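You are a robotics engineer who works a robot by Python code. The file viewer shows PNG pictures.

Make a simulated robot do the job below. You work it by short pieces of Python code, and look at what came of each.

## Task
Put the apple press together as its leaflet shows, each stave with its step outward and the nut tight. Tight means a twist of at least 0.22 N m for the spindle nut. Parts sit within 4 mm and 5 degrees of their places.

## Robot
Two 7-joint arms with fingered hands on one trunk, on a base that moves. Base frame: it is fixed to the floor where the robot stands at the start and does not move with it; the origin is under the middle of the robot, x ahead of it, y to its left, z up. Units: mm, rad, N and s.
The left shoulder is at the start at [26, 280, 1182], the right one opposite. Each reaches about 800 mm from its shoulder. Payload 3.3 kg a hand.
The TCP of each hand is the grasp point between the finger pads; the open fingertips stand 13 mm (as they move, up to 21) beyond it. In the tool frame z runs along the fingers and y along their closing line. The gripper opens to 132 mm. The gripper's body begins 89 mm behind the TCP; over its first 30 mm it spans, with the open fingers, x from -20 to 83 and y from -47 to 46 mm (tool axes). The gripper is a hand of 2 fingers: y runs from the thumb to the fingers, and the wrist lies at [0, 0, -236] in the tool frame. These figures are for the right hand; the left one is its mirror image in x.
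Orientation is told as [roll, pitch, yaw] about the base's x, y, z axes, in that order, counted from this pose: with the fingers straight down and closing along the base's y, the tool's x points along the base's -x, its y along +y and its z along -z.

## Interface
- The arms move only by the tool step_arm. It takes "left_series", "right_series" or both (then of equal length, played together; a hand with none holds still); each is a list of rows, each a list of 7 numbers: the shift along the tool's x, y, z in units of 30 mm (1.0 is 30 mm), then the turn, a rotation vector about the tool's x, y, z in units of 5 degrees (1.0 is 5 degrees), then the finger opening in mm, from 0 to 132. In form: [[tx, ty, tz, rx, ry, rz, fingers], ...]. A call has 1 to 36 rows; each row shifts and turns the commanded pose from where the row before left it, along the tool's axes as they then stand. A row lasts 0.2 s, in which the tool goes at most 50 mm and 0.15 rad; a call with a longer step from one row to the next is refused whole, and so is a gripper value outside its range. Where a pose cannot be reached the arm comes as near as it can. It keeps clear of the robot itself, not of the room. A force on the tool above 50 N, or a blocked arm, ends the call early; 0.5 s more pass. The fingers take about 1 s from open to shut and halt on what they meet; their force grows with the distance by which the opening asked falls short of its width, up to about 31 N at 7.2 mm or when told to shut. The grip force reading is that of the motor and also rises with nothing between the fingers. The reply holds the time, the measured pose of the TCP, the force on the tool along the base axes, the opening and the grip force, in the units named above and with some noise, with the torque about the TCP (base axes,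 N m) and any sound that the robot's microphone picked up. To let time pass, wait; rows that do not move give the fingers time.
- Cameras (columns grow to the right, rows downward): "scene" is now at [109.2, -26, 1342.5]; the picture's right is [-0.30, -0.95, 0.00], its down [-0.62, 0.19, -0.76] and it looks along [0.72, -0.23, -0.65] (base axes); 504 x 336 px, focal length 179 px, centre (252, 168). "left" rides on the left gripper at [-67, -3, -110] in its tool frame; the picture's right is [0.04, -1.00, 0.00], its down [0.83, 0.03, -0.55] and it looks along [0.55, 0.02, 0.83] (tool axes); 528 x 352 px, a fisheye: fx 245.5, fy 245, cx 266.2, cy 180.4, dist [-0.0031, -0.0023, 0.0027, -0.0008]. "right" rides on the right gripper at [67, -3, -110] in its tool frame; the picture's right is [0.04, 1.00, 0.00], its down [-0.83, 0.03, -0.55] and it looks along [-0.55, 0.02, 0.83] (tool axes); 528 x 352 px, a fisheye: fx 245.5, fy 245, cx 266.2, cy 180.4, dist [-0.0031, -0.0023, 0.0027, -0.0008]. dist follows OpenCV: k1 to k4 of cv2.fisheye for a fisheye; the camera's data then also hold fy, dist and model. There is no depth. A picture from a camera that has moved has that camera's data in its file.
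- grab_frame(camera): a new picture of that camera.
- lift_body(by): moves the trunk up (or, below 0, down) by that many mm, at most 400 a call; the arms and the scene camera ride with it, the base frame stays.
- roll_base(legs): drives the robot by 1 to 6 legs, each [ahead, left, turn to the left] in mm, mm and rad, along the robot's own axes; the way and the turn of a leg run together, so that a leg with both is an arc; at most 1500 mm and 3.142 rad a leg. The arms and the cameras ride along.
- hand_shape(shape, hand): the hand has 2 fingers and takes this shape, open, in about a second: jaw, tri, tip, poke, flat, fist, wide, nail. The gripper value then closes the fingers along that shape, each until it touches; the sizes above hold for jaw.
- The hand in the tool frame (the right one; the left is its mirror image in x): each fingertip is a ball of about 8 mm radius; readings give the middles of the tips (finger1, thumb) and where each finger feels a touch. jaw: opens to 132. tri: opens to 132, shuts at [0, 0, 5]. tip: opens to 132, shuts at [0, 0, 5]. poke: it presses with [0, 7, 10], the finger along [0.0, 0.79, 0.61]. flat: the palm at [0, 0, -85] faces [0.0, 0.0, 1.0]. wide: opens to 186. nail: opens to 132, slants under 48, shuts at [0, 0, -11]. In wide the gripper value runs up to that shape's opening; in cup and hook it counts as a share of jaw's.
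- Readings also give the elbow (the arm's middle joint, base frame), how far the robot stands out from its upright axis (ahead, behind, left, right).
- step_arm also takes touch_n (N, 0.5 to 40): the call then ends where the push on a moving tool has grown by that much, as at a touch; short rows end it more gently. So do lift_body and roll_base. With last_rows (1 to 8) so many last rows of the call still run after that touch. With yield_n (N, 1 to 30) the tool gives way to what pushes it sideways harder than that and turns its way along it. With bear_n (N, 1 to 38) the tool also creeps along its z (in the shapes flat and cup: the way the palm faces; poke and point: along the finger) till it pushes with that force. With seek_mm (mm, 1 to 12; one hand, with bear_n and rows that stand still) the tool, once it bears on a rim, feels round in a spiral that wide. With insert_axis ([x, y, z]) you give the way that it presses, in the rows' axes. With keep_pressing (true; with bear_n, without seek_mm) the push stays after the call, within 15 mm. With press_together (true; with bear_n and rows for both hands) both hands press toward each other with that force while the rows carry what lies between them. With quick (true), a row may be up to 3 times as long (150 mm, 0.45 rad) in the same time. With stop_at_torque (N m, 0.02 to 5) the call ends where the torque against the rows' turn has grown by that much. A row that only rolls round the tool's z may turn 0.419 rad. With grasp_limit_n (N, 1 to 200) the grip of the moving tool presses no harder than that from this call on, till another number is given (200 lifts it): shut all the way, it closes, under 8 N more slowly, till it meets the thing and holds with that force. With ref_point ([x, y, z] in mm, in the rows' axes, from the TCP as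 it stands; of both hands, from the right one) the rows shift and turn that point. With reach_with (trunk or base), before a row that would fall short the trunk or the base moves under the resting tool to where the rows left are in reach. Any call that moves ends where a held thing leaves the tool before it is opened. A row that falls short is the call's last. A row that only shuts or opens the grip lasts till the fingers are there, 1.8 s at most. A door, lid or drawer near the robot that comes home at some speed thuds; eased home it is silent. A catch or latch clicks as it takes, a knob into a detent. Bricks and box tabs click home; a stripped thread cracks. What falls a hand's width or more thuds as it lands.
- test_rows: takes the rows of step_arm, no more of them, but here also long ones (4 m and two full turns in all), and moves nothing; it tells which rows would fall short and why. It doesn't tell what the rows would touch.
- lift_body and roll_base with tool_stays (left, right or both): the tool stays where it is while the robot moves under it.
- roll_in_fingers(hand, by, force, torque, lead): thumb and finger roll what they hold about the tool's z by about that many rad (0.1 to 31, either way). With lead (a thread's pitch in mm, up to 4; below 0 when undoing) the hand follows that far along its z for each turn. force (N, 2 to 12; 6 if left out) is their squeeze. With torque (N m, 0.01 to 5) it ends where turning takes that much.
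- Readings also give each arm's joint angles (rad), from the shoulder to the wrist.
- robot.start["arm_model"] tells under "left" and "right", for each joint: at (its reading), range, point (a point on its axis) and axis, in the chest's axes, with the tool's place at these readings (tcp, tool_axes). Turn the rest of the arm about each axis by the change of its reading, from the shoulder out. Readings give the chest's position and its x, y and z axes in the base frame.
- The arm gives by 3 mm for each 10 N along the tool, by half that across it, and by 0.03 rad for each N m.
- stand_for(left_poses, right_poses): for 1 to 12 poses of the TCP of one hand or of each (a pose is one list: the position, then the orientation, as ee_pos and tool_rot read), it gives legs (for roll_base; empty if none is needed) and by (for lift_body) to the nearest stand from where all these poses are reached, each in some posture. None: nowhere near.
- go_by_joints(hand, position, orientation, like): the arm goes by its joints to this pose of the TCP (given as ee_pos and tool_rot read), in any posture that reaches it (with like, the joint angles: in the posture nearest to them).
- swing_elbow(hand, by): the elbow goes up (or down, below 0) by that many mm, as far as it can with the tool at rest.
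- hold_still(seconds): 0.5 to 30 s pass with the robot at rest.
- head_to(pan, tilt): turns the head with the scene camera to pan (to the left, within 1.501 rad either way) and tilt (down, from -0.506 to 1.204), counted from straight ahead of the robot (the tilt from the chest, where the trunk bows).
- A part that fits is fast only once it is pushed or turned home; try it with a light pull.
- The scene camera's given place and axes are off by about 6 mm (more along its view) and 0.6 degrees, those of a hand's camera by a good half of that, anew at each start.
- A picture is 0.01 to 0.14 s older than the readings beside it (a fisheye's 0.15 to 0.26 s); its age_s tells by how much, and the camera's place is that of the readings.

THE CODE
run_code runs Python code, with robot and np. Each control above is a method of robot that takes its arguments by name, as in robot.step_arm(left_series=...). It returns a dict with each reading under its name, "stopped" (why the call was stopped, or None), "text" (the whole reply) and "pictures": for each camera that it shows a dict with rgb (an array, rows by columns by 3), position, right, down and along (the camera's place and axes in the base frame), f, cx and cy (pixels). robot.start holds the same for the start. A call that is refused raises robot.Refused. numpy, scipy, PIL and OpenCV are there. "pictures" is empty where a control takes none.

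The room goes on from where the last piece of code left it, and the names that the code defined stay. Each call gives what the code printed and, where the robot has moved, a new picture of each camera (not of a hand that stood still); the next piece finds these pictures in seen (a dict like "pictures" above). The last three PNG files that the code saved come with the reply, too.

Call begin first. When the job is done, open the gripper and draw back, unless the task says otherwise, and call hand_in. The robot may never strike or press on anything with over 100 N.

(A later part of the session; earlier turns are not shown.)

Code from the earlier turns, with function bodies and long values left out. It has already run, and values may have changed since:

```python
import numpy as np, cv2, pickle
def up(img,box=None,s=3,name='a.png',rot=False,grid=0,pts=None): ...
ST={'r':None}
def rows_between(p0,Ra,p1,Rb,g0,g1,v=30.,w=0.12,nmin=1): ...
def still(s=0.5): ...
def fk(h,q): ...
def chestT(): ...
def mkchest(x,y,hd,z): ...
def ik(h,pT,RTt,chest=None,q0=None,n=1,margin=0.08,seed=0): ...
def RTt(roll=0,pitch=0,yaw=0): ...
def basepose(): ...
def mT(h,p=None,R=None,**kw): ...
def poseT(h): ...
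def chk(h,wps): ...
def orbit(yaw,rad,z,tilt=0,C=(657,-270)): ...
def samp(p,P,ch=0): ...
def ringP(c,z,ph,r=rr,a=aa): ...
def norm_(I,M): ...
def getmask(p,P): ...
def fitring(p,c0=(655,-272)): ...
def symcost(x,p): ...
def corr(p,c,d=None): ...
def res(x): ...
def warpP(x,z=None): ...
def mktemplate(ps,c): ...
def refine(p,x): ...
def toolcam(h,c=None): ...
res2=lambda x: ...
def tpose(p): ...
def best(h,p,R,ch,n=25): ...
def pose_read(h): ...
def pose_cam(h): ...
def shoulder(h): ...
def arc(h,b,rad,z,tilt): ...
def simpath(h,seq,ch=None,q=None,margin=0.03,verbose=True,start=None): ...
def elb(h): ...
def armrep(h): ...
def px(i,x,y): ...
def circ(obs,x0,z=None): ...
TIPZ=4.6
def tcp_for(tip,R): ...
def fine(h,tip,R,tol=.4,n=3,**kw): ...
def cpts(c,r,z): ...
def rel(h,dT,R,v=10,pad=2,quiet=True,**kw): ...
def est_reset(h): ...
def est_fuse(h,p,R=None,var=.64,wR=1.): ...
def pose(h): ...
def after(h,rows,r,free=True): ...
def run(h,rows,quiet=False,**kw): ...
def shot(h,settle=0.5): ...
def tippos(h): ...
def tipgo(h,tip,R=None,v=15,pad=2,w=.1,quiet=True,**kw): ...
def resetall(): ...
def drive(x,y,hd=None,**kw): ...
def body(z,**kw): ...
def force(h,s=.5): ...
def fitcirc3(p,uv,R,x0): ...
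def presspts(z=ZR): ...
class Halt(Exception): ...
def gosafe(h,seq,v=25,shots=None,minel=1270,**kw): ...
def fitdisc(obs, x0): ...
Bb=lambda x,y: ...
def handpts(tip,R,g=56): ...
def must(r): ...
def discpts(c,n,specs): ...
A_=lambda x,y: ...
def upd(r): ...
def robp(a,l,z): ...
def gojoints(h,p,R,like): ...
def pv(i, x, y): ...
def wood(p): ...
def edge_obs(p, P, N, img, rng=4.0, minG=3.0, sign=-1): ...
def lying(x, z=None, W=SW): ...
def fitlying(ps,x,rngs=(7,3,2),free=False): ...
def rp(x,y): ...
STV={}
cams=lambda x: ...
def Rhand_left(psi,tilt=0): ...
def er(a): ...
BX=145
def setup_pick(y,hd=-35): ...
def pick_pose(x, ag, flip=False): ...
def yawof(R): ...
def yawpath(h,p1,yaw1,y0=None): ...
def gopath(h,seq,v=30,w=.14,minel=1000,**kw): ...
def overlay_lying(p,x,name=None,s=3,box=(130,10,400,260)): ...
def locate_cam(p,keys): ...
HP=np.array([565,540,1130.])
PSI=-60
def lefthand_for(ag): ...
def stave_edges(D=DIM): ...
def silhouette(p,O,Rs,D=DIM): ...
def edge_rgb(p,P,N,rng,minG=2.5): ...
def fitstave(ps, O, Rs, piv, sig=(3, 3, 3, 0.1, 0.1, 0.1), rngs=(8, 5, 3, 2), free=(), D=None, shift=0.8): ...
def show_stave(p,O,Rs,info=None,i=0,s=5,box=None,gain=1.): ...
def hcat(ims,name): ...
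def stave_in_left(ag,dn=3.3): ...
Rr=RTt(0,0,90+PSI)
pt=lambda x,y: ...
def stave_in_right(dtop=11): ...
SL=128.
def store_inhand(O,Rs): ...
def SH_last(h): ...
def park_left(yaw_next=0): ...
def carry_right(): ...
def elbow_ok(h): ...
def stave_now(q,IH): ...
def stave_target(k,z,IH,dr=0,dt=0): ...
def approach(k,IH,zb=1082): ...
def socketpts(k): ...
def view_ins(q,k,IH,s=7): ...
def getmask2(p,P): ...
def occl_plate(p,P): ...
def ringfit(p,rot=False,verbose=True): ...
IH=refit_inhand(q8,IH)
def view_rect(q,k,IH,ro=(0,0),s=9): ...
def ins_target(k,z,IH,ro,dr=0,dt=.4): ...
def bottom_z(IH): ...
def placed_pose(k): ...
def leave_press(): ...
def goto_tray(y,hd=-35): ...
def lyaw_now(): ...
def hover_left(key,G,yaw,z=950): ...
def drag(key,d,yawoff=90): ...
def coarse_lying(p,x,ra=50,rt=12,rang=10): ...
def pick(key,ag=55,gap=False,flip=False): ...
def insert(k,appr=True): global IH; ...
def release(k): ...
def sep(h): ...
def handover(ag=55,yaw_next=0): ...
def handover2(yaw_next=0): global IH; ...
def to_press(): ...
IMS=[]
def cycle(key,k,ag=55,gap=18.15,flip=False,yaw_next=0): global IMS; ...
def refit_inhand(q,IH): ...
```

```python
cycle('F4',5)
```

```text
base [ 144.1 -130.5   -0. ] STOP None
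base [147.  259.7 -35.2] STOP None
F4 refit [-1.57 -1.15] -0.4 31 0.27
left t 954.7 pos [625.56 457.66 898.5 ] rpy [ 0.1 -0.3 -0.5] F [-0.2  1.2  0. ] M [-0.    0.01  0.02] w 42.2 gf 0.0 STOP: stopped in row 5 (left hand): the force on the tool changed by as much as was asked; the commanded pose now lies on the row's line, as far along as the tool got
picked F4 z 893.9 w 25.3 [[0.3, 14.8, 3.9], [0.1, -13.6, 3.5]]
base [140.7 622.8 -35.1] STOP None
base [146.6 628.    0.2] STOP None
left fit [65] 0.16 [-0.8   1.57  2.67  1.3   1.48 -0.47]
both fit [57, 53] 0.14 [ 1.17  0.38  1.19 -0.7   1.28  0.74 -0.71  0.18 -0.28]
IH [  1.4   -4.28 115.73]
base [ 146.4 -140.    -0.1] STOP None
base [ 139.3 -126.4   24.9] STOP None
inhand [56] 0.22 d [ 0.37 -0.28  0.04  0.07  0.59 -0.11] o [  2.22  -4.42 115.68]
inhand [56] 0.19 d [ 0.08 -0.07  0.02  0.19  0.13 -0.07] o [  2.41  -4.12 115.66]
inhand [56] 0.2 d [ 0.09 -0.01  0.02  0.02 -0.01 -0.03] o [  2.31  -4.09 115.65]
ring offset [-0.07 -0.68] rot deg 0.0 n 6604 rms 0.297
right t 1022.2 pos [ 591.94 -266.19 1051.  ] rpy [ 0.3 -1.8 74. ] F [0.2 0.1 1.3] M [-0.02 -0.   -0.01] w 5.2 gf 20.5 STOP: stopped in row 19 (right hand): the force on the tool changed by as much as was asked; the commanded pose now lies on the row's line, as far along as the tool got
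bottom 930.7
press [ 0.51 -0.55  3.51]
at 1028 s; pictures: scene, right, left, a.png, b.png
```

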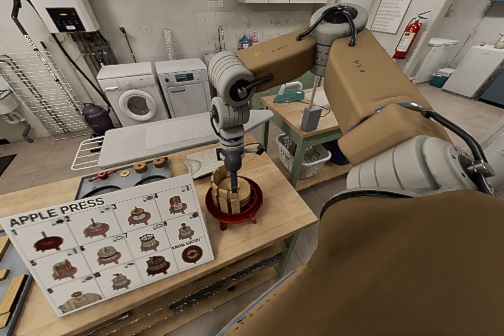

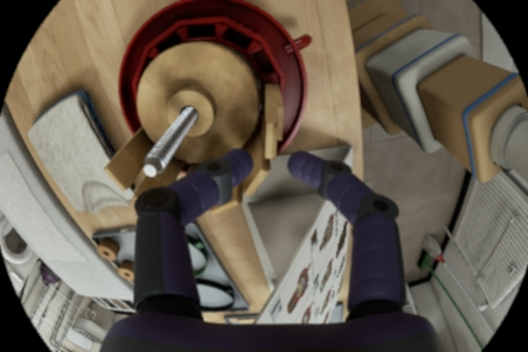

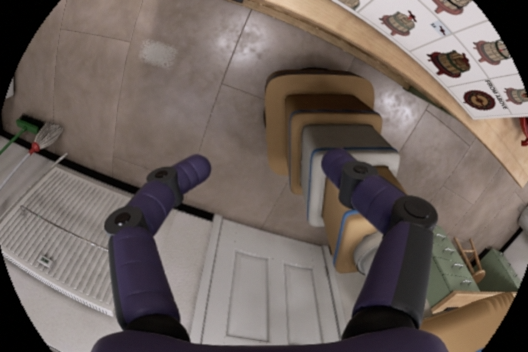

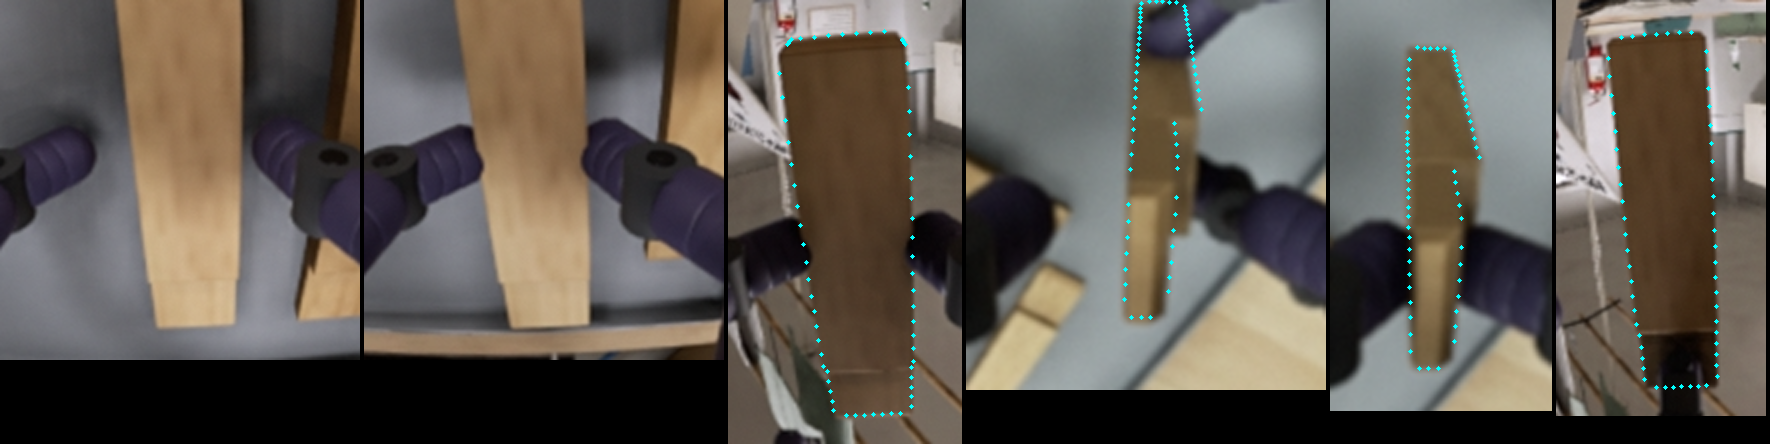

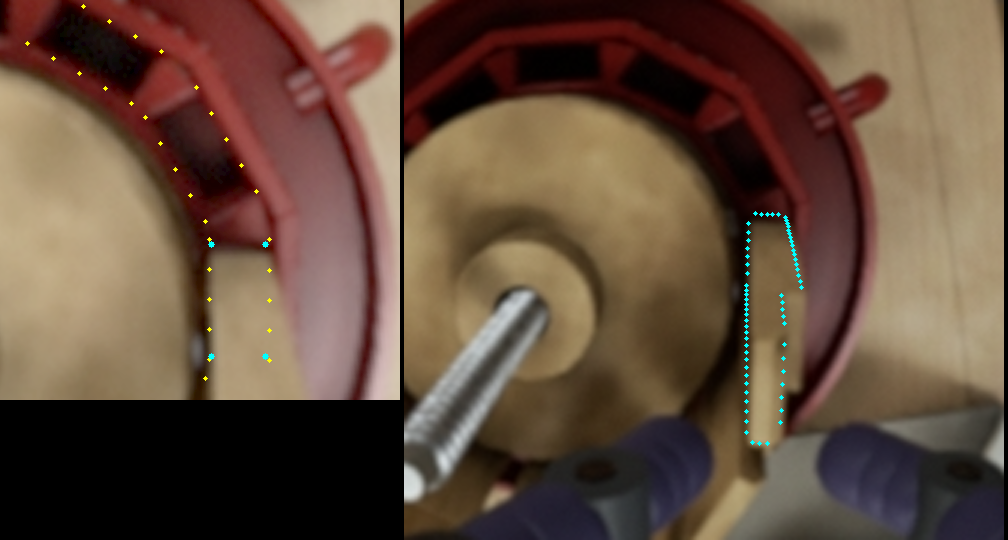

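```python
def drag(key,d,yaw=90,pitch=12,ag=55):
    G,_=pick_pose(STV[key],ag); R=RTt(0,pitch,yaw)
    p,_=poseT('left')
    gopath('left',yawpath('left',[G[0],G[1]+70,1000],yaw,lyaw_now())+[(np.r_[G[:2],950]-R[:,2]*10,R)])
    p=shot('left'); y,n,e=fitlying([p],STV[key]); print(key,'refit',y[:3]-STV[key],n,round(e,2))
    if n>=18 and e<.7: STV[key]=y[:3]
    G,_=pick_pose(STV[key],ag)
    must(run('left',[[0,0,0,0,0,0,30.]]*2,quiet=True)); must(tipgo('left',G+[0,0,912],R,v=10,touch_n=3)); shot('left')
    r=tipgo('left',G+[0,0,899],R,v=1,touch_n=2); assert r['stopped']
    rows=[[0,0,0,0,0,0,30.]]*5+rows_between(np.zeros(3),R,np.r_[d,0.],R,30.,30.,3,.1)+[[0,0,0,0,0,0,30.]]*2
    r=must(run('left',rows,bear_n=3))
    must(rel('left',[0,0,45],R,v=10)); p=shot('left')
    c=coarse_lying(p,STV[key]+np.r_[np.array(d)*.75,0],ra=20,rt=20); y,n,e=fitlying([p],c,rngs=(4,2)); print('after drag',y[:2],np.degrees(y[2]).round(1),n,round(e,2))
    STV[key]=y[:3]; IMS.append(overlay_lying(p,y,None,3,box=(100,0,430,260)))
IMS=[]; leave_press(); goto_tray(450); robot.head_to(pan=0.3,tilt=0.9)
drag('F5',[0,60]); hcat(IMS,'a.png')
```

```text
base [ 148.7 -129.7    0.1] STOP None
base [148.2 265.9 -35.2] STOP None
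F5 refit [-1.55 -4.69 -0.02] 31 0.14
left t 1052.4 pos [624.86 398.56 912.9 ] rpy [-0.1 11.9 90. ] F [0.5 0.  0.2] M [-0.04  0.01  0.02] w 30.1 gf 0.1 STOP: stopped in row 7 (left hand): the force on the tool changed by as much as was asked; the commanded pose now lies on the row's line, as far along as the tool got
left t 1058.2 pos [626.11 456.26 911.7 ] rpy [ 0.2 12.2 89.7] F [1.7 0.8 5.3] M [0.01 0.07 0.01] w 31.1 gf 0.1 STOP: None
after drag [630.01 433.22] 173.6 26 0.07
at 1060 s; pictures: scene, right, left, a.png
```

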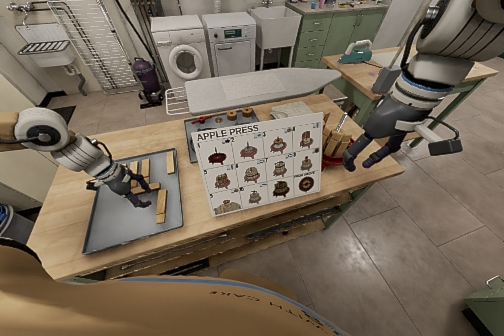

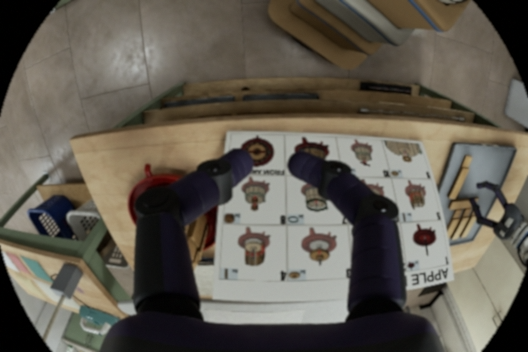

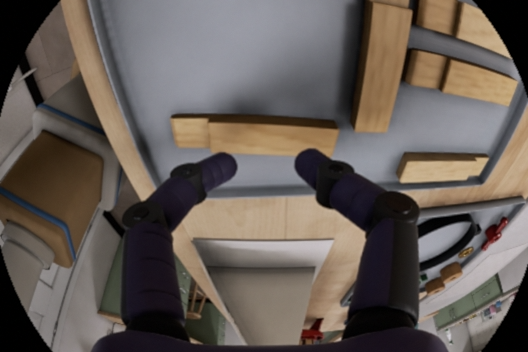

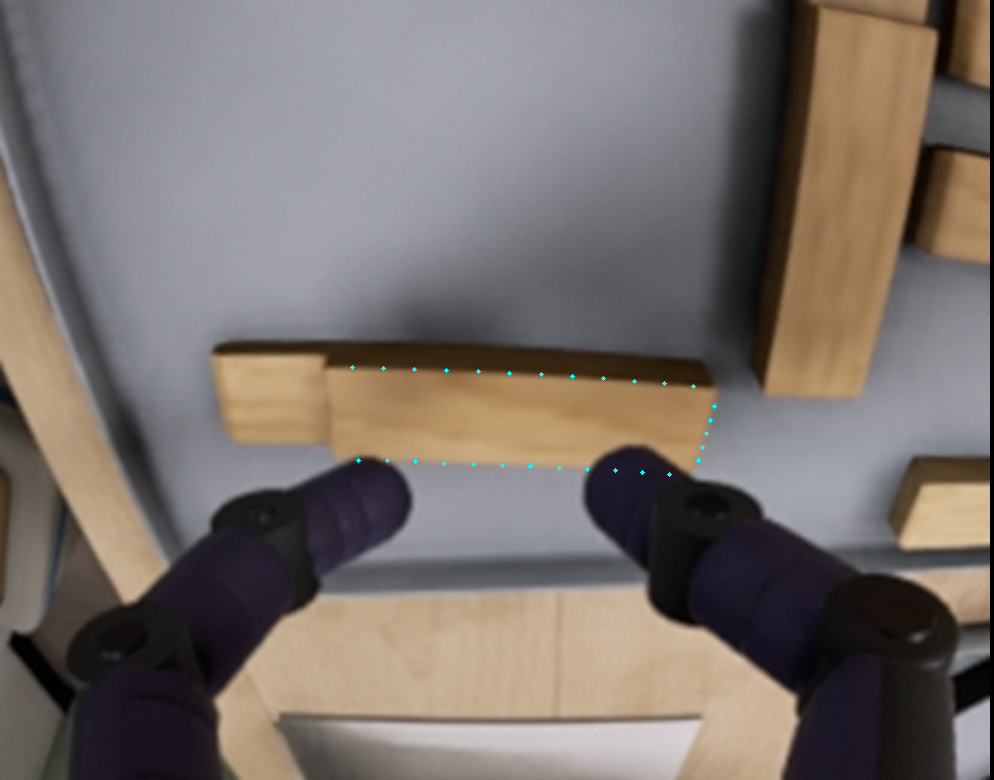

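```python
def rest(key,k,ag=55,gap=False,flip=False,yaw_next=0):
    global IMS
    IMS=[]; pick(key,ag,gap=gap,flip=flip); handover(ag,yaw_next); hcat(IMS,'a.png'); IMS=[]
    to_press(); robot.head_to(pan=-0.85,tilt=0.75); insert(k); hcat(IMS,'b.png')
rest('F5',6)
```

```text
F5 refit [0.42 2.63] -0.1 31 0.27
left t 1069.7 pos [624.4  436.15 898.  ] rpy [-0.3 -0.2 -6.5] F [-0.7 -0.4  1.5] M [0.02 0.   0.03] w 39.8 gf 0.0 STOP: stopped in row 7 (left hand): the force on the tool changed by as much as was asked; the commanded pose now lies on the row's line, as far along as the tool got
picked F5 z 894.2 w 25.1 [[-0.2, 14.0, 4.2], [0.4, -13.7, 4.2]]
base [145.9 623.2 -35.1] STOP None
base [145.  620.9   0.1] STOP None
left fit [65] 0.22 [-0.63  1.83  2.07  2.28 -0.21 -0.8 ]
both fit [57, 53] 0.11 [-0.95 -2.41 -0.81  1.87 -0.35 -1.14  0.67  0.46  0.5 ]
IH [  0.32  -1.81 117.88]
base [ 146.9 -134.7    0.4] STOP None
base [ 147.3 -126.2   24.8] STOP None
inhand [58] 0.25 d [-0.1   0.01  0.03 -0.52  0.48  0.14] o [  1.41  -2.87 117.82]
inhand [58] 0.19 d [ 0.11 -0.    0.06 -0.37 -0.02  0.14] o [  1.25  -3.65 117.75]
inhand [58] 0.26 d [-0.09 -0.01  0.06 -0.18 -0.01  0.11] o [  1.31  -4.04 117.67]
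ring offset [-0.76 -1.21] rot deg 0.0 n 6480 rms 0.279
right t 1137.1 pos [ 589.88 -300.7  1052.7 ] rpy [ -0.7   0.2 105.8] F [ 0.7  0.8 -0.6] M [-0.06 -0.    0.  ] w 10.8 gf 20.0 STOP: stopped in row 20 (right hand): the force on the tool changed by as much as was asked; the commanded pose now lies on the row's line, as far along as the tool got
bottom 930.5
press [ 0.47 -0.39  1.54]
at 1143 s; pictures: scene, right, left, a.png, b.png
```

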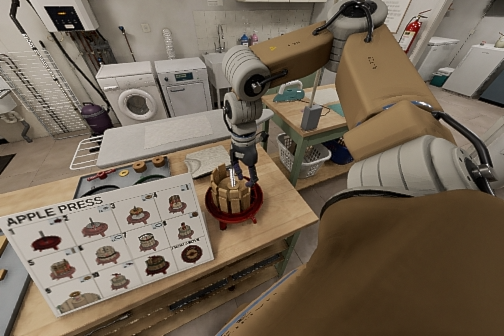

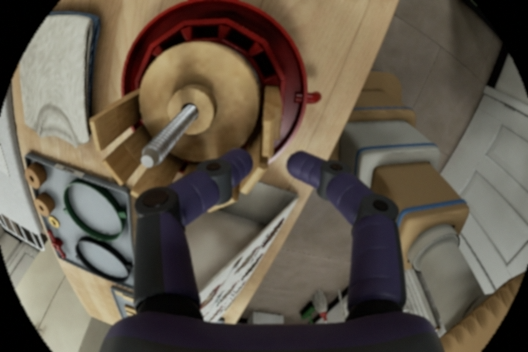

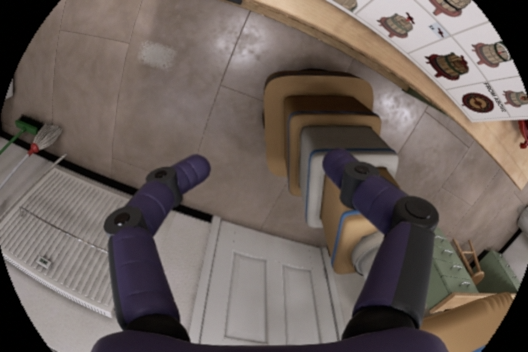

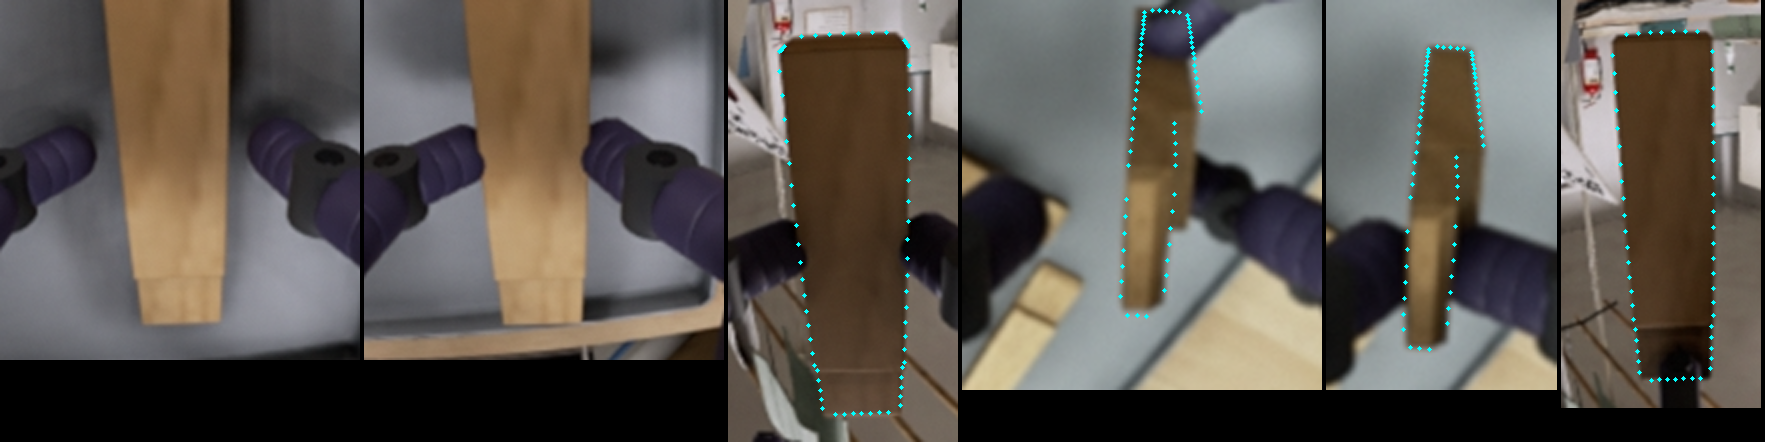

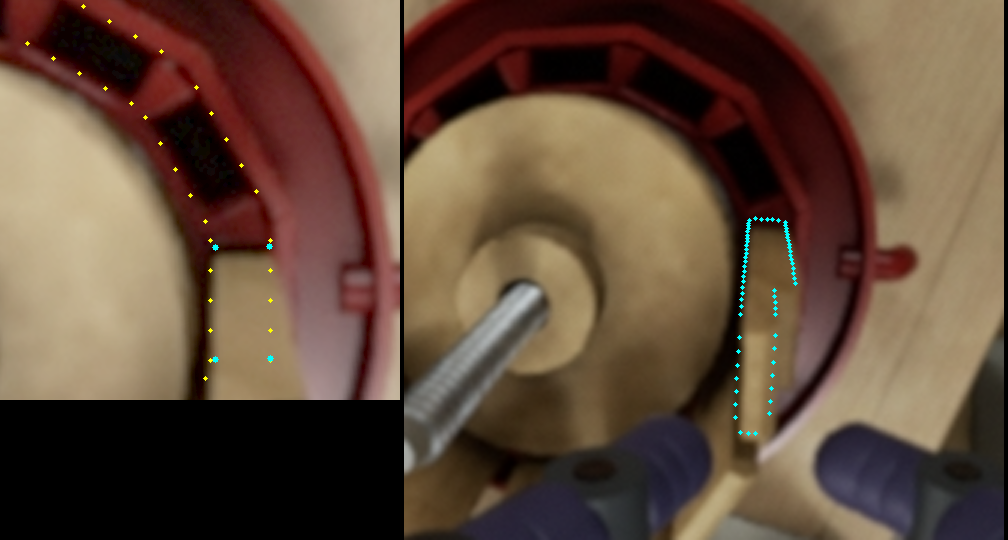

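```python
cycle('B0',7,ag=60,gap=18.05)
```

```text
base [ 143.6 -132.4    0. ] STOP None
base [143.4 394.7 -35. ] STOP None
B0 refit [-0.03  0.97] 0.2 31 0.16
left t 1170.7 pos [799.93 598.35 899.7 ] rpy [-0.1 -0.3 -0. ] F [ 0.2 -1.3  0.7] M [ 0.02 -0.    0.01] w 41.7 gf 0.1 STOP: stopped in row 5 (left hand): the force on the tool changed by as much as was asked; the commanded pose now lies on the row's line, as far along as the tool got
picked B0 z 894.9 w 24.4 [[-0.2, 15.1, 4.9], [0.1, -13.3, 3.8]]
base [147.9 624.7 -35.1] STOP None
base [145.5 625.4   0.2] STOP None
left fit [65] 0.24 [-0.82  1.91  2.17  1.06 -0.04  0.25]
both fit [57, 53] 0.15 [ 0.57 -0.34  0.32 -0.42  0.18  1.93  0.12 -0.2  -0.06]
IH [ -0.36  -4.43 116.65]
base [ 146.9 -134.2    0.2] STOP None
base [ 149.5 -129.4   25.2] STOP None
inhand [58] 0.27 d [ 0.08  0.49  0.06 -0.43  0.45 -0.15] o [  0.49  -4.84 116.56]
inhand [56] 0.22 d [ 0.16 -0.27  0.08 -0.16  0.22 -1.8 ] o [  0.87  -5.47 116.46]
inhand [56] 0.22 d [ 0.16  0.14  0.03 -0.02  0.04  0.04] o [  0.79  -5.37 116.43]
ring offset [-0.28 -1.53] rot deg -0.0 n 6377 rms 0.266
right t 1237.6 pos [ 610.   -334.04 1051.9 ] rpy [  1.2  -0.9 134.8] F [-0.1 -0.1  0.9] M [0.04 0.03 0.  ] w 3.3 gf 19.6 STOP: stopped in row 18 (right hand): the force on the tool changed by as much as was asked; the commanded pose now lies on the row's line, as far along as the tool got
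bottom 930.8
press [ 0.32 -0.68  4.04]
at 1243 s; pictures: scene, right, left, a.png, b.png
```

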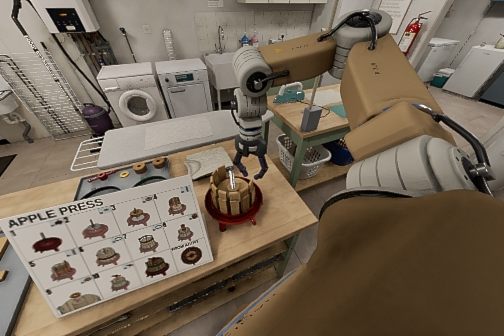

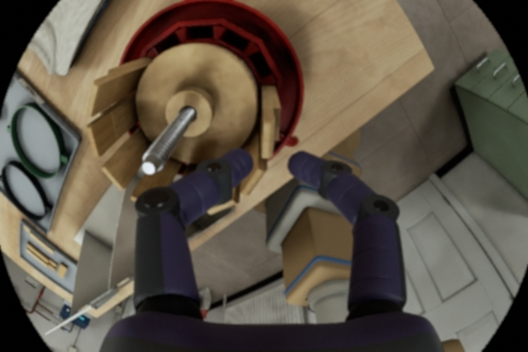

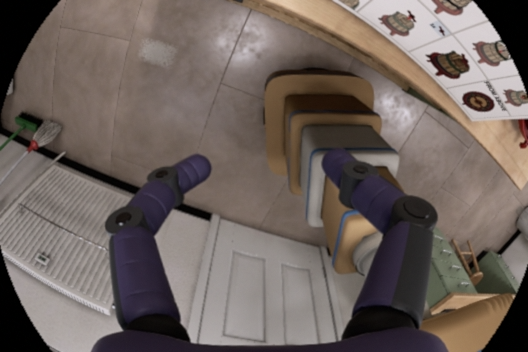

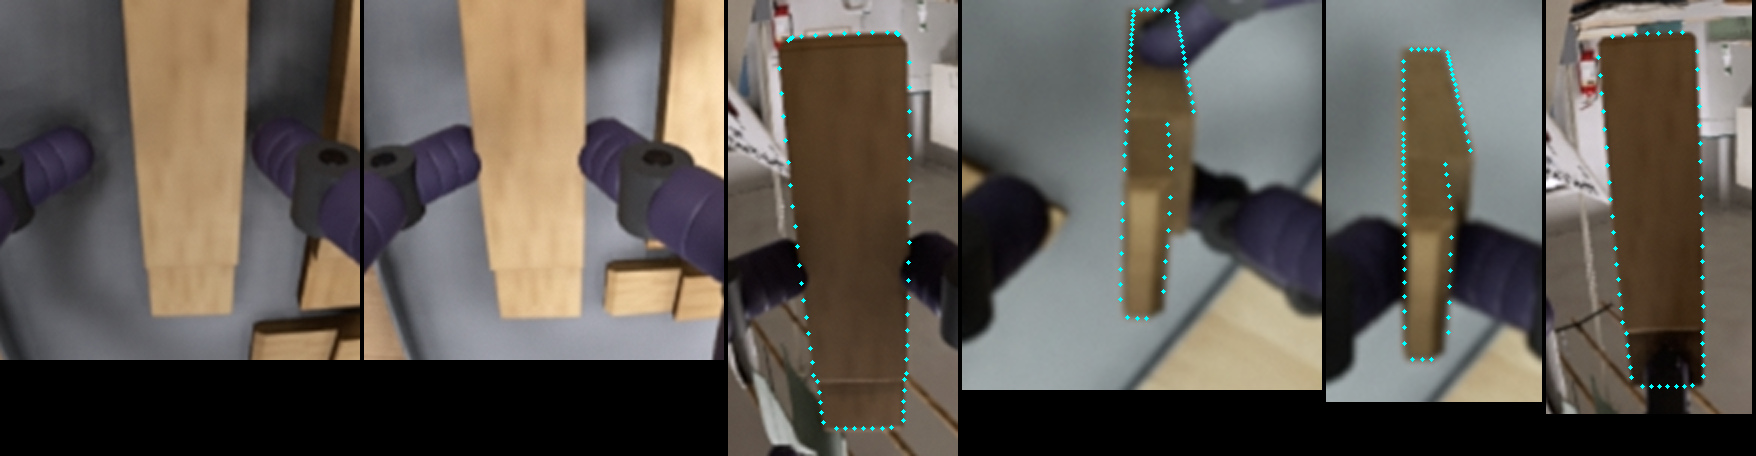

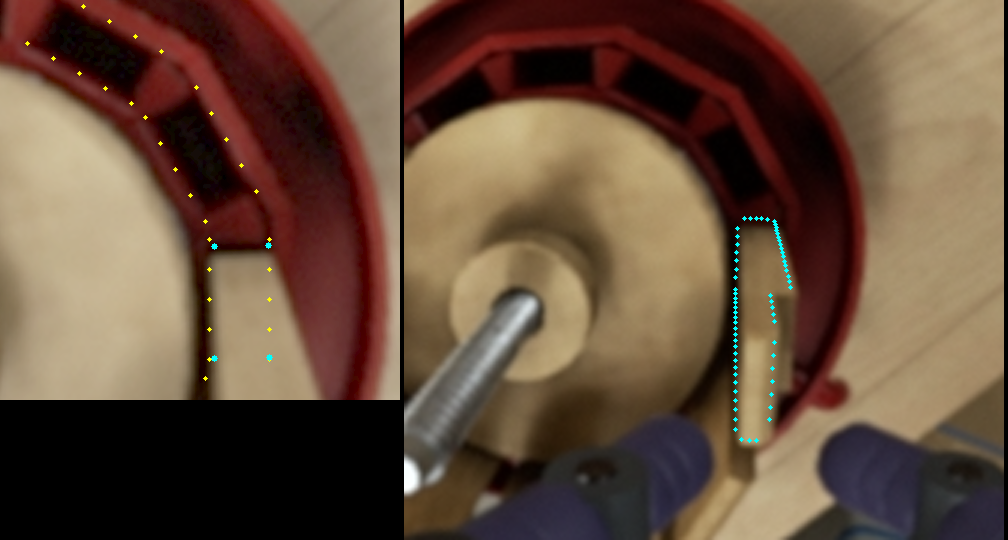

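```python
import inspect,time
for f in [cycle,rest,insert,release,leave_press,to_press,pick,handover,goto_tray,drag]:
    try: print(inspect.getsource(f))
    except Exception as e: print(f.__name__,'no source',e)
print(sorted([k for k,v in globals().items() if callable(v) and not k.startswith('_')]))
```

```text
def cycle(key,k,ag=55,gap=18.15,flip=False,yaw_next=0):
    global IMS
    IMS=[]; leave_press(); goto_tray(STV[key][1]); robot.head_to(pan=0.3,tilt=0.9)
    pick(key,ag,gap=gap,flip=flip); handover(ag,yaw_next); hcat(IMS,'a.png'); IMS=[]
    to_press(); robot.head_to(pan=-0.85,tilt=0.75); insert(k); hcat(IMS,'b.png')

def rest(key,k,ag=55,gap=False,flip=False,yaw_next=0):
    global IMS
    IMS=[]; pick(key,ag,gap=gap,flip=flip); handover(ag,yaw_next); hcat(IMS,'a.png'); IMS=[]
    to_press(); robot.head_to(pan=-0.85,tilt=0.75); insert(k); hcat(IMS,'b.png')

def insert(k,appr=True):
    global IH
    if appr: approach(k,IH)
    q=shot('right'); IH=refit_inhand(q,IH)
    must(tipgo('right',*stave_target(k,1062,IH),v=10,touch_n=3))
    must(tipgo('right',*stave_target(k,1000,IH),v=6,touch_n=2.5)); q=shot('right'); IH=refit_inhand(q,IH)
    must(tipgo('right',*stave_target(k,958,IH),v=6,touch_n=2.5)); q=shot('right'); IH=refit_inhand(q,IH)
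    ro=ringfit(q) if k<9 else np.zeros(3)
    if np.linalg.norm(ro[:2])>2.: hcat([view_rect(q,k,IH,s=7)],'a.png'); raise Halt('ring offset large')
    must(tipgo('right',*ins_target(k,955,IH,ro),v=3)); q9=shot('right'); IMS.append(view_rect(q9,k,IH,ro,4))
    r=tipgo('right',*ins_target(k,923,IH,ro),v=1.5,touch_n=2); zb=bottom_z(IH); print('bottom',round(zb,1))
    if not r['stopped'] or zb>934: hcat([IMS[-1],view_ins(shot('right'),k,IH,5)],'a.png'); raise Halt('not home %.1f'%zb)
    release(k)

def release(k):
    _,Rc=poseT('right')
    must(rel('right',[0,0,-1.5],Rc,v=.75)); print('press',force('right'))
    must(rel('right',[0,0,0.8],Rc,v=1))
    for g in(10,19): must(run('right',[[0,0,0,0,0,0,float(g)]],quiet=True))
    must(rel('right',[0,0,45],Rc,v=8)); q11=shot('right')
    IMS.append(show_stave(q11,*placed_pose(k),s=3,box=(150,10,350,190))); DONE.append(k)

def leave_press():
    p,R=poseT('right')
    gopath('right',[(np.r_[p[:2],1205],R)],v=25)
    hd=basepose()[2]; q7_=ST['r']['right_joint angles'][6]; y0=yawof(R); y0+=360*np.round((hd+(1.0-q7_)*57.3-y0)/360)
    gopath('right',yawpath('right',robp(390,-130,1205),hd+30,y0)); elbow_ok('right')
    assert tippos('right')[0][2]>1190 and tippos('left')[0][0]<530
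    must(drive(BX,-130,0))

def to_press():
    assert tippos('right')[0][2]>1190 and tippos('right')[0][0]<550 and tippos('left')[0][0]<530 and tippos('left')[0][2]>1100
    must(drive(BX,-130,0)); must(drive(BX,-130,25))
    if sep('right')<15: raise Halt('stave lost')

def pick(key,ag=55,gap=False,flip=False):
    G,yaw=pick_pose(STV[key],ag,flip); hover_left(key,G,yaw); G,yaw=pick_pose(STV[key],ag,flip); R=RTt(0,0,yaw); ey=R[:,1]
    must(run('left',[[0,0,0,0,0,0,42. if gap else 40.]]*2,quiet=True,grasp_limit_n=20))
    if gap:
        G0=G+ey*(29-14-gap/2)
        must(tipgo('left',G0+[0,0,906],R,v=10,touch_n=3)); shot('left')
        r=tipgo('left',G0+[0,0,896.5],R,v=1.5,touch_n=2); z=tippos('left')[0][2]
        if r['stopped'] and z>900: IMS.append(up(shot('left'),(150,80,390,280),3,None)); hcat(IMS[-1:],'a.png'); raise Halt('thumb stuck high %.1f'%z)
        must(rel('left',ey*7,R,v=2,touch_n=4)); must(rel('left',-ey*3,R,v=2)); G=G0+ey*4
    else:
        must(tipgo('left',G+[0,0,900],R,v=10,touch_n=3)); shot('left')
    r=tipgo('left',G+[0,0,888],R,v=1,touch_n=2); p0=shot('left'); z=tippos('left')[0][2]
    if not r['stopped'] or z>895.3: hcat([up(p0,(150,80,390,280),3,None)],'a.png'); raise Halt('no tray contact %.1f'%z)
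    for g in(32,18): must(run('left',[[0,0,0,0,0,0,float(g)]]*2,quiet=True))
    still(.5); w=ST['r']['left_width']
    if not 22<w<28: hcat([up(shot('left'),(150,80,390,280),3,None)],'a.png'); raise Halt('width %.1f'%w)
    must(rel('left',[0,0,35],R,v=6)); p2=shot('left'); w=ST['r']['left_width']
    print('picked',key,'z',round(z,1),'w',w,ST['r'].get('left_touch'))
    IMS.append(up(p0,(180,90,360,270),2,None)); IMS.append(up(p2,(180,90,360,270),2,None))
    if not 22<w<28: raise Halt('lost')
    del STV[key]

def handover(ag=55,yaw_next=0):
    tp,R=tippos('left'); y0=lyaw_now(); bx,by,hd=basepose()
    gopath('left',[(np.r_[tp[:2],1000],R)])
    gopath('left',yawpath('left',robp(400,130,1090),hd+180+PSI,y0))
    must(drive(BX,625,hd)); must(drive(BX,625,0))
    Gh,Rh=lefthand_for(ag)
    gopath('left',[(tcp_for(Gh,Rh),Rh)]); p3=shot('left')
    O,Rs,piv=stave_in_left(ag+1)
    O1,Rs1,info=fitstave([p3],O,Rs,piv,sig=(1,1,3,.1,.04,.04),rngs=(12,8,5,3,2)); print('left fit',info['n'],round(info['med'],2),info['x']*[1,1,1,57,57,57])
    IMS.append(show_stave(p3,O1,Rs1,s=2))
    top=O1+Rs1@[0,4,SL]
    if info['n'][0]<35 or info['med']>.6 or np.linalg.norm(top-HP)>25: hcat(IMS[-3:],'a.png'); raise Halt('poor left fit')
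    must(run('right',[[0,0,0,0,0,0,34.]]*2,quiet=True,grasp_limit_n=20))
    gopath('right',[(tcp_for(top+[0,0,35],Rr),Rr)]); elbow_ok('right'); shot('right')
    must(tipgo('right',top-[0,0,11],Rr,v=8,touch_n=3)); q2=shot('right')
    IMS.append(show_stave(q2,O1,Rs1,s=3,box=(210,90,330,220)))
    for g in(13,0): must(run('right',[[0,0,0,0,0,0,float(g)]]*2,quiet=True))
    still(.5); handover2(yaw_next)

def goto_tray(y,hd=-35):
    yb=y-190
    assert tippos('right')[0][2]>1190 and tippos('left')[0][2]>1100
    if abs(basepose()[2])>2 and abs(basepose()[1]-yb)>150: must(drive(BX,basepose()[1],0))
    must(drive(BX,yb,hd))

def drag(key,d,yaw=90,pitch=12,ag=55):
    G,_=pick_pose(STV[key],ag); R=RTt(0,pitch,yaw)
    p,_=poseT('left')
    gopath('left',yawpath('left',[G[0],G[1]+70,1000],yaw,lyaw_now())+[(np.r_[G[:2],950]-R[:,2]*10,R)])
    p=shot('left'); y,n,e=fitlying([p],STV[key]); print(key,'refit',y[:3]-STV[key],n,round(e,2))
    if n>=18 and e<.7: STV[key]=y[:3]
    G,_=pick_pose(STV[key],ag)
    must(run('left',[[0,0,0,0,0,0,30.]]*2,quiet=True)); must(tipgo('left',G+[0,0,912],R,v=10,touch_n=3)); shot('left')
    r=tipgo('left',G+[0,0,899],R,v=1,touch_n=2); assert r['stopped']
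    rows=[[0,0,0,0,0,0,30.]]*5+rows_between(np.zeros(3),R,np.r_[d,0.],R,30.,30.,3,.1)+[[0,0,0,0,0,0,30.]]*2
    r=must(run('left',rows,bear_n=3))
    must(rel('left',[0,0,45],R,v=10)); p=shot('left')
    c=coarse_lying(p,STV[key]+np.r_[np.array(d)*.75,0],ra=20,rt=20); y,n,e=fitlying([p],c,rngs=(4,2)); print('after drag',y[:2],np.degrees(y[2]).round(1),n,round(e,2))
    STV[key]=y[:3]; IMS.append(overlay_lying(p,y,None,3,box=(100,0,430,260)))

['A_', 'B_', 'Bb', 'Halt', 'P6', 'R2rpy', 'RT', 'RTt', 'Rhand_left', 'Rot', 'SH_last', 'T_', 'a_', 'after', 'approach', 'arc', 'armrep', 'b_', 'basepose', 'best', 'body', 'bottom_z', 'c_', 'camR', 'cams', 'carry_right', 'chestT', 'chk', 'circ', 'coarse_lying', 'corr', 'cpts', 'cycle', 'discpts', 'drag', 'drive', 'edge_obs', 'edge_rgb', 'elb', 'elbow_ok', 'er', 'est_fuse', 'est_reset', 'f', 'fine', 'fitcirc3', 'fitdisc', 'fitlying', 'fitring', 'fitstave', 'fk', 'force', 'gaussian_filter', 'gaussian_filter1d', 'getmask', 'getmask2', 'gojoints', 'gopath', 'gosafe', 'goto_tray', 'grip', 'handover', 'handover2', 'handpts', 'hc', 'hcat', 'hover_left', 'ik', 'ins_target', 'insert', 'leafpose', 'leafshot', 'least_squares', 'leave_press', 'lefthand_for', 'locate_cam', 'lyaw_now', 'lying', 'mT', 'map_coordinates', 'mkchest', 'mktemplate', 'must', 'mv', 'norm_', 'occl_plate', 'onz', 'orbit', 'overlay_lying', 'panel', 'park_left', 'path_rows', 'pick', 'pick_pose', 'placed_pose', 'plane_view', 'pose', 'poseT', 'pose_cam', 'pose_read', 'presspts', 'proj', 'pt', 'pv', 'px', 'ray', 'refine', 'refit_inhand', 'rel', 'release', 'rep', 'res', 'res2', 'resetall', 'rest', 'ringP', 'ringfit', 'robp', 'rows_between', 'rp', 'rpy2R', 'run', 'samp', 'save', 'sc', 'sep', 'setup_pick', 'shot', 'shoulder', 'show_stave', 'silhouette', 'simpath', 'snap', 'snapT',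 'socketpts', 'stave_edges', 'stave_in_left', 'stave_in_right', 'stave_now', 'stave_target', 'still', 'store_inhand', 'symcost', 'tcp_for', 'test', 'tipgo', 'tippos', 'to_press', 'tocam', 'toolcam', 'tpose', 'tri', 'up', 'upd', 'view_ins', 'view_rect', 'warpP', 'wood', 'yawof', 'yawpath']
at 1243 s; pictures: none, as the robot has not moved
```

```python
cycle('B1',8,ag=60,gap=18.0)
```

```text
base [ 142.9 -128.9   -0. ] STOP None
base [139.7 346.3 -35. ] STOP None
B1 refit [-0.92  0.73] -0.1 31 0.22
left t 1270.9 pos [801.68 550.98 899.2 ] rpy [ 0.1  0.2 -0.2] F [ 0.6 -0.4 -0.3] M [-0.01  0.01  0.04] w 42.0 gf 0.0 STOP: stopped in row 5 (left hand): the force on the tool changed by as much as was asked; the commanded pose now lies on the row's line, as far along as the tool got
picked B1 z 894.7 w 23.9 [[-0.5, 14.6, 5.1], [0.7, -13.2, 3.2]]
base [151.8 627.7 -35.1] STOP None
base [139.7 627.6  -0.2] STOP None
left fit [65] 0.18 [-0.21  1.27  2.71  1.24 -0.29  0.04]
both fit [56, 53] 0.26 [-0.07  0.12  1.11 -0.77 -0.63  2.75  0.2   0.16  0.4 ]
IH [ -1.5   -4.75 115.82]
base [ 146.  -137.2    0. ] STOP None
base [ 150.6 -132.    25.2] STOP None
inhand [57] 0.34 d [-2.21 -0.12 -0.04 -0.85  0.33 -0.16] o [  1.3   -6.74 115.8 ]
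inhand [56] 0.36 d [-0.09 -0.32  0.02 -0.26  0.11 -1.69] o [  1.69  -7.54 115.73]
inhand [57] 0.31 d [ 0.2  -0.21  0.05  0.16 -0.09 -0.6 ] o [  1.34  -7.39 115.7 ]
ring offset [-0.5  -1.46] rot deg -0.0 n 5107 rms 0.265
right t 1338.8 pos [ 637.39 -353.11 1054.6 ] rpy [  1.6   0.5 164.2] F [-0.   0.2  0.5] M [ 0.03  0.05 -0.02] w 5.5 gf 20.4 STOP: stopped in row 17 (right hand): the force on the tool changed by as much as was asked; the commanded pose now lies on the row's line, as far along as the tool got
bottom 934.2
Traceback (most recent call last):
  File "code110", line 1, in <module>
    cycle('B1',8,ag=60,gap=18.0)
    ~~~~~^^^^^^^^^^^^^^^^^^^^^^^
  File "code102", line 6, in cycle
    to_press(); robot.head_to(pan=-0.85,tilt=0.75); insert(k); hcat(IMS,'b.png')
                                                    ~~~~~~^^^
  File "code97", line 17, in insert
    if not r['stopped'] or zb>934: hcat([IMS[-1],view_ins(shot('right'),k,IH,5)],'a.png'); raise Halt('not home %.1f'%zb)
                                                                                           ^^^^^^^^^^^^^^^^^^^^^^^^^^^^^^
Halt: not home 934.2
at 1339 s; pictures: scene, right, a.png
```

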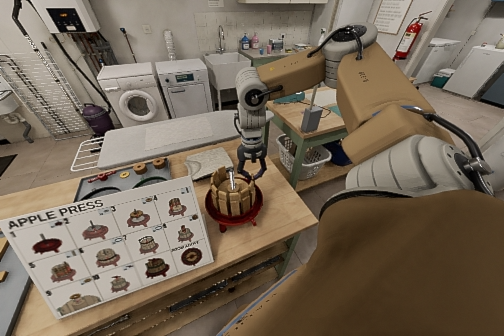

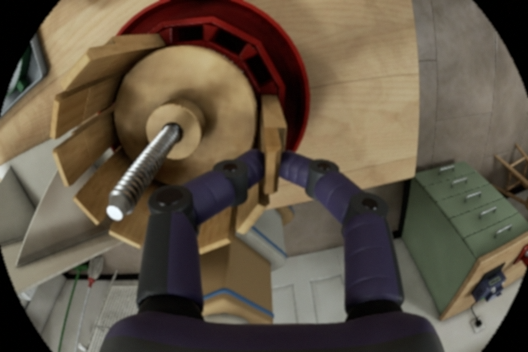

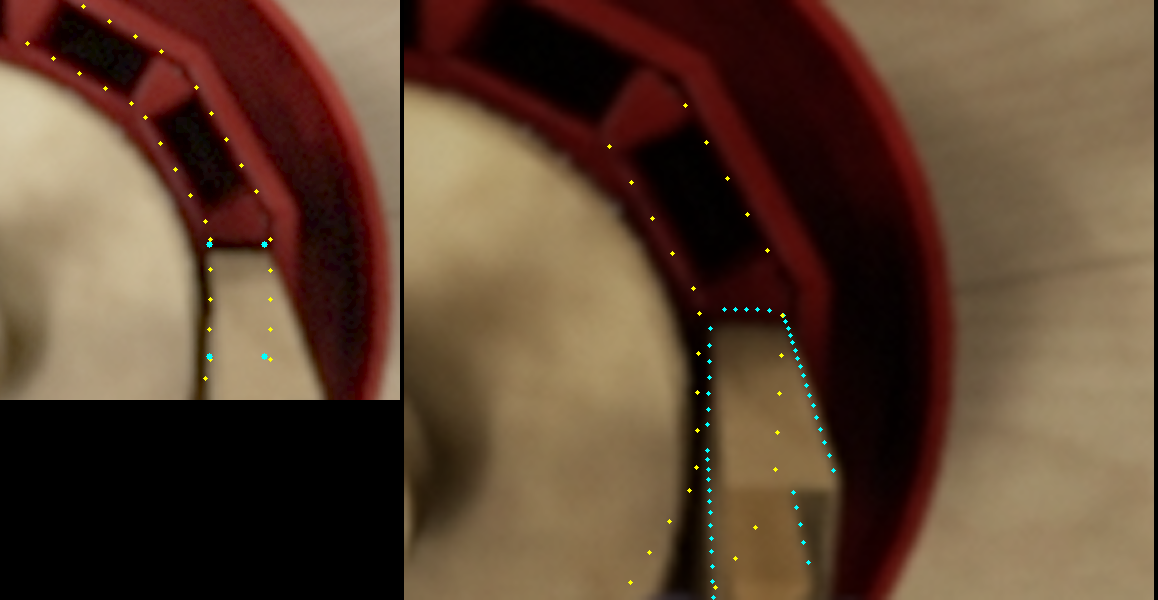

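```python
_,Rc=poseT('right')
print(force('right'),bottom_z(IH))
r=rel('right',[0,0,-6],Rc,v=.6,touch_n=5); print(r['stopped'],force('right'),bottom_z(IH))
q=shot('right'); J=refit_inhand(q,IH); print(bottom_z(J))
```

```text
[-0.26 -0.2  -0.49] 934.2453712396936
right t 1341.6 pos [ 638.58 -352.92 1053.2 ] rpy [  1.9   0.4 164.3] F [-0.1  0.6  0.9] M [ 0.01 -0.01 -0.02] w 5.6 gf 20.1 STOP: stopped in row 6 (right hand): the force on the tool changed by as much as was asked; the commanded pose now lies on the row's line, as far along as the tool got
stopped in row 6 (right hand): the force on the tool changed by as much as was asked; the commanded pose now lies on the row's line, as far along as the tool got [0.26 0.35 0.74] 932.7337893900371
inhand [55] 0.43 d [ 0.23  0.02  0.07 -0.13 -1.33 -0.34] o [ -1.58  -7.62 115.61]
933.6207290861818
at 1343 s; pictures: scene
```

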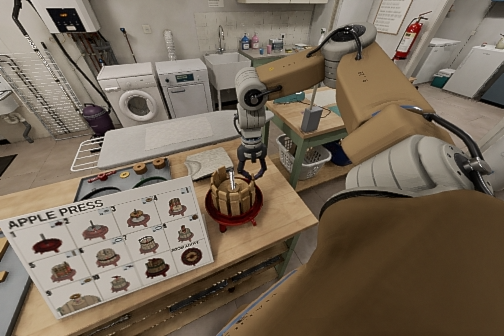

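```python
IMS=[]
release(8)
q=shot('right')
ims=[]
for k in (8,):
    O,Rs=placed_pose(k)
    O2,Rs2,info=fitstave([q],O,Rs,np.array([0,7,0.]),sig=(.5,.5,3,.03,.03,.03),rngs=(5,3,2))
    print(k,info['n'],info['med'],info['x']*[1,1,1,57,57,57])
hcat(IMS+[up(q,(30,0,350,260),3,None)],'a.png')
```

```text
press [0.53 0.37 3.42]
8 [65] 0.3936881227055243 [ 1.    0.91 11.53  0.39 -2.64  0.76]
at 1349 s; pictures: scene, right, a.png
```

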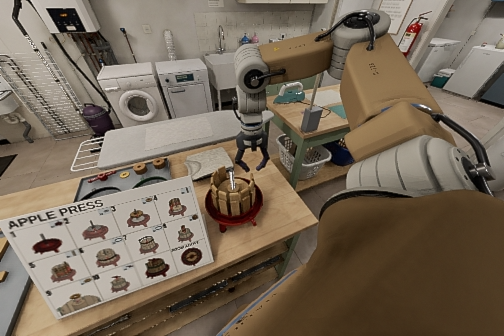

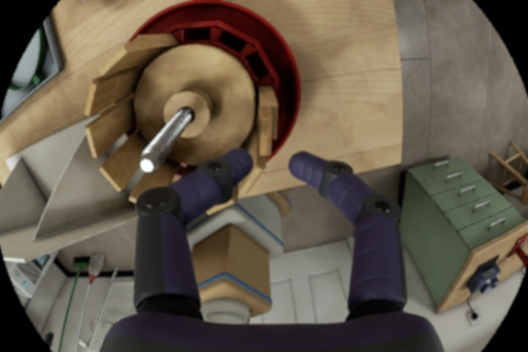

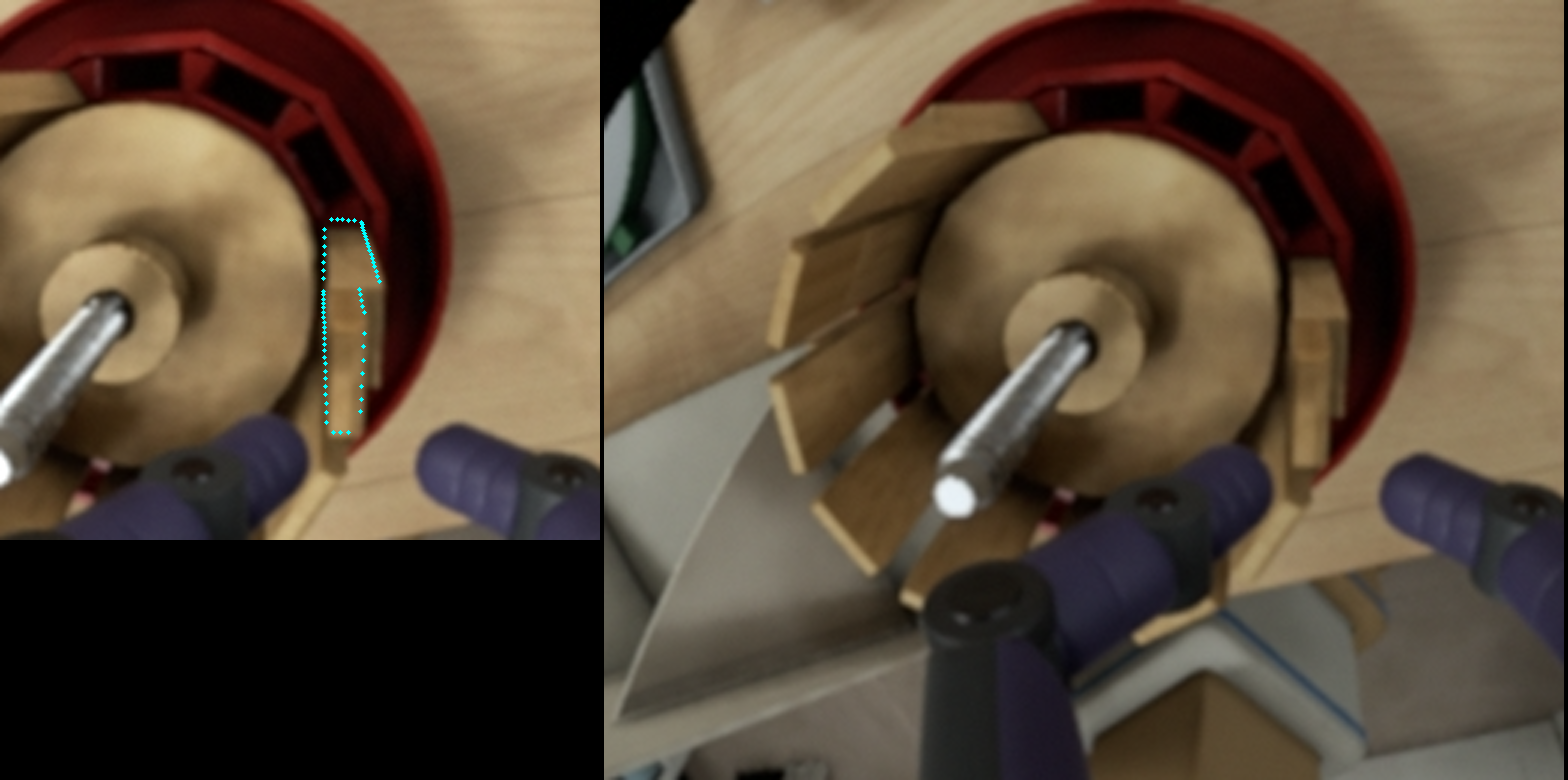

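```python
RO=np.array([-.4,-1.3,0])
def insert(k,appr=True):
    global IH
    if appr: approach(k,IH)
    q=shot('right'); IH=refit_inhand(q,IH)
    must(tipgo('right',*ins_target(k,1062,IH,RO,dt=0),v=10,touch_n=3))
    must(tipgo('right',*ins_target(k,1000,IH,RO,dt=0),v=6,touch_n=2.5)); q=shot('right'); IH=refit_inhand(q,IH)
    must(tipgo('right',*ins_target(k,958,IH,RO,dt=0),v=6,touch_n=2.5)); q=shot('right'); IH=refit_inhand(q,IH)
    ro=ringfit(q)
    if np.linalg.norm(ro[:2]-RO[:2])>1.5: hcat([view_rect(q,k,IH,RO,s=7)],'a.png'); raise Halt('ring offset large')
    must(tipgo('right',*ins_target(k,955,IH,ro),v=3)); q9=shot('right'); IMS.append(view_rect(q9,k,IH,ro,4))
    r=tipgo('right',*ins_target(k,923,IH,ro),v=1.5,touch_n=2); zb=bottom_z(IH); print('bottom',round(zb,1))
    if not r['stopped'] or zb>935: hcat([IMS[-1],view_ins(shot('right'),k,IH,5)],'a.png'); raise Halt('not home %.1f'%zb)
    release(k)
cycle('B2',9,ag=60,gap=False)
```

```text
base [ 145.3 -131.3   -0.1] STOP None
base [144.3 305.  -35.2] STOP None
B2 refit [-0.75  0.95] 0.1 31 0.36
left t 1374.0 pos [801.71 495.56 899.5 ] rpy [-0.   0.1 -0.7] F [0.8 0.2 0.8] M [-0.02 -0.03  0.  ] w 41.2 gf 0.0 STOP: stopped in row 9 (left hand): the force on the tool changed by as much as was asked; the commanded pose now lies on the row's line, as far along as the tool got
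picked B2 z 893.8 w 25.4 [[0.0, 15.0, 3.6], [1.0, -13.6, 3.9]]
base [146.6 625.2 -35.2] STOP None
base [145.7 626.9  -0.1] STOP None
left fit [65] 0.26 [-1.15  1.71  3.15  1.63  0.34 -0.21]
both fit [55, 53] 0.09 [-0.47 -0.3  -0.54  0.81  0.29 -0.41  0.53 -0.36  0.04]
IH [  1.05  -1.89 117.59]
base [146.7 -40.6   0. ] STOP stopped in leg 1: the robot was blocked (trunk on something outside, ahead, 0.91 m up); the commanded pose is now the measured one
Traceback (most recent call last):
  File "code113", line 15, in <module>
    cycle('B2',9,ag=60,gap=False)
    ~~~~~^^^^^^^^^^^^^^^^^^^^^^^^
  File "code102", line 6, in cycle
    to_press(); robot.head_to(pan=-0.85,tilt=0.75); insert(k); hcat(IMS,'b.png')
    ~~~~~~~~^^
  File "code101", line 35, in to_press
    must(drive(BX,-130,0)); must(drive(BX,-130,25))
    ~~~~^^^^^^^^^^^^^^^^^^
  File "code49", line 3, in must
    if r is not None and r['stopped']: raise Halt(r['stopped'])
                                       ^^^^^^^^^^^^^^^^^^^^^^^^
Halt: stopped in leg 1: the robot was blocked (trunk on something outside, ahead, 0.91 m up); the commanded pose is now the measured one
at 1422 s; pictures: scene, right, left, a.png
```

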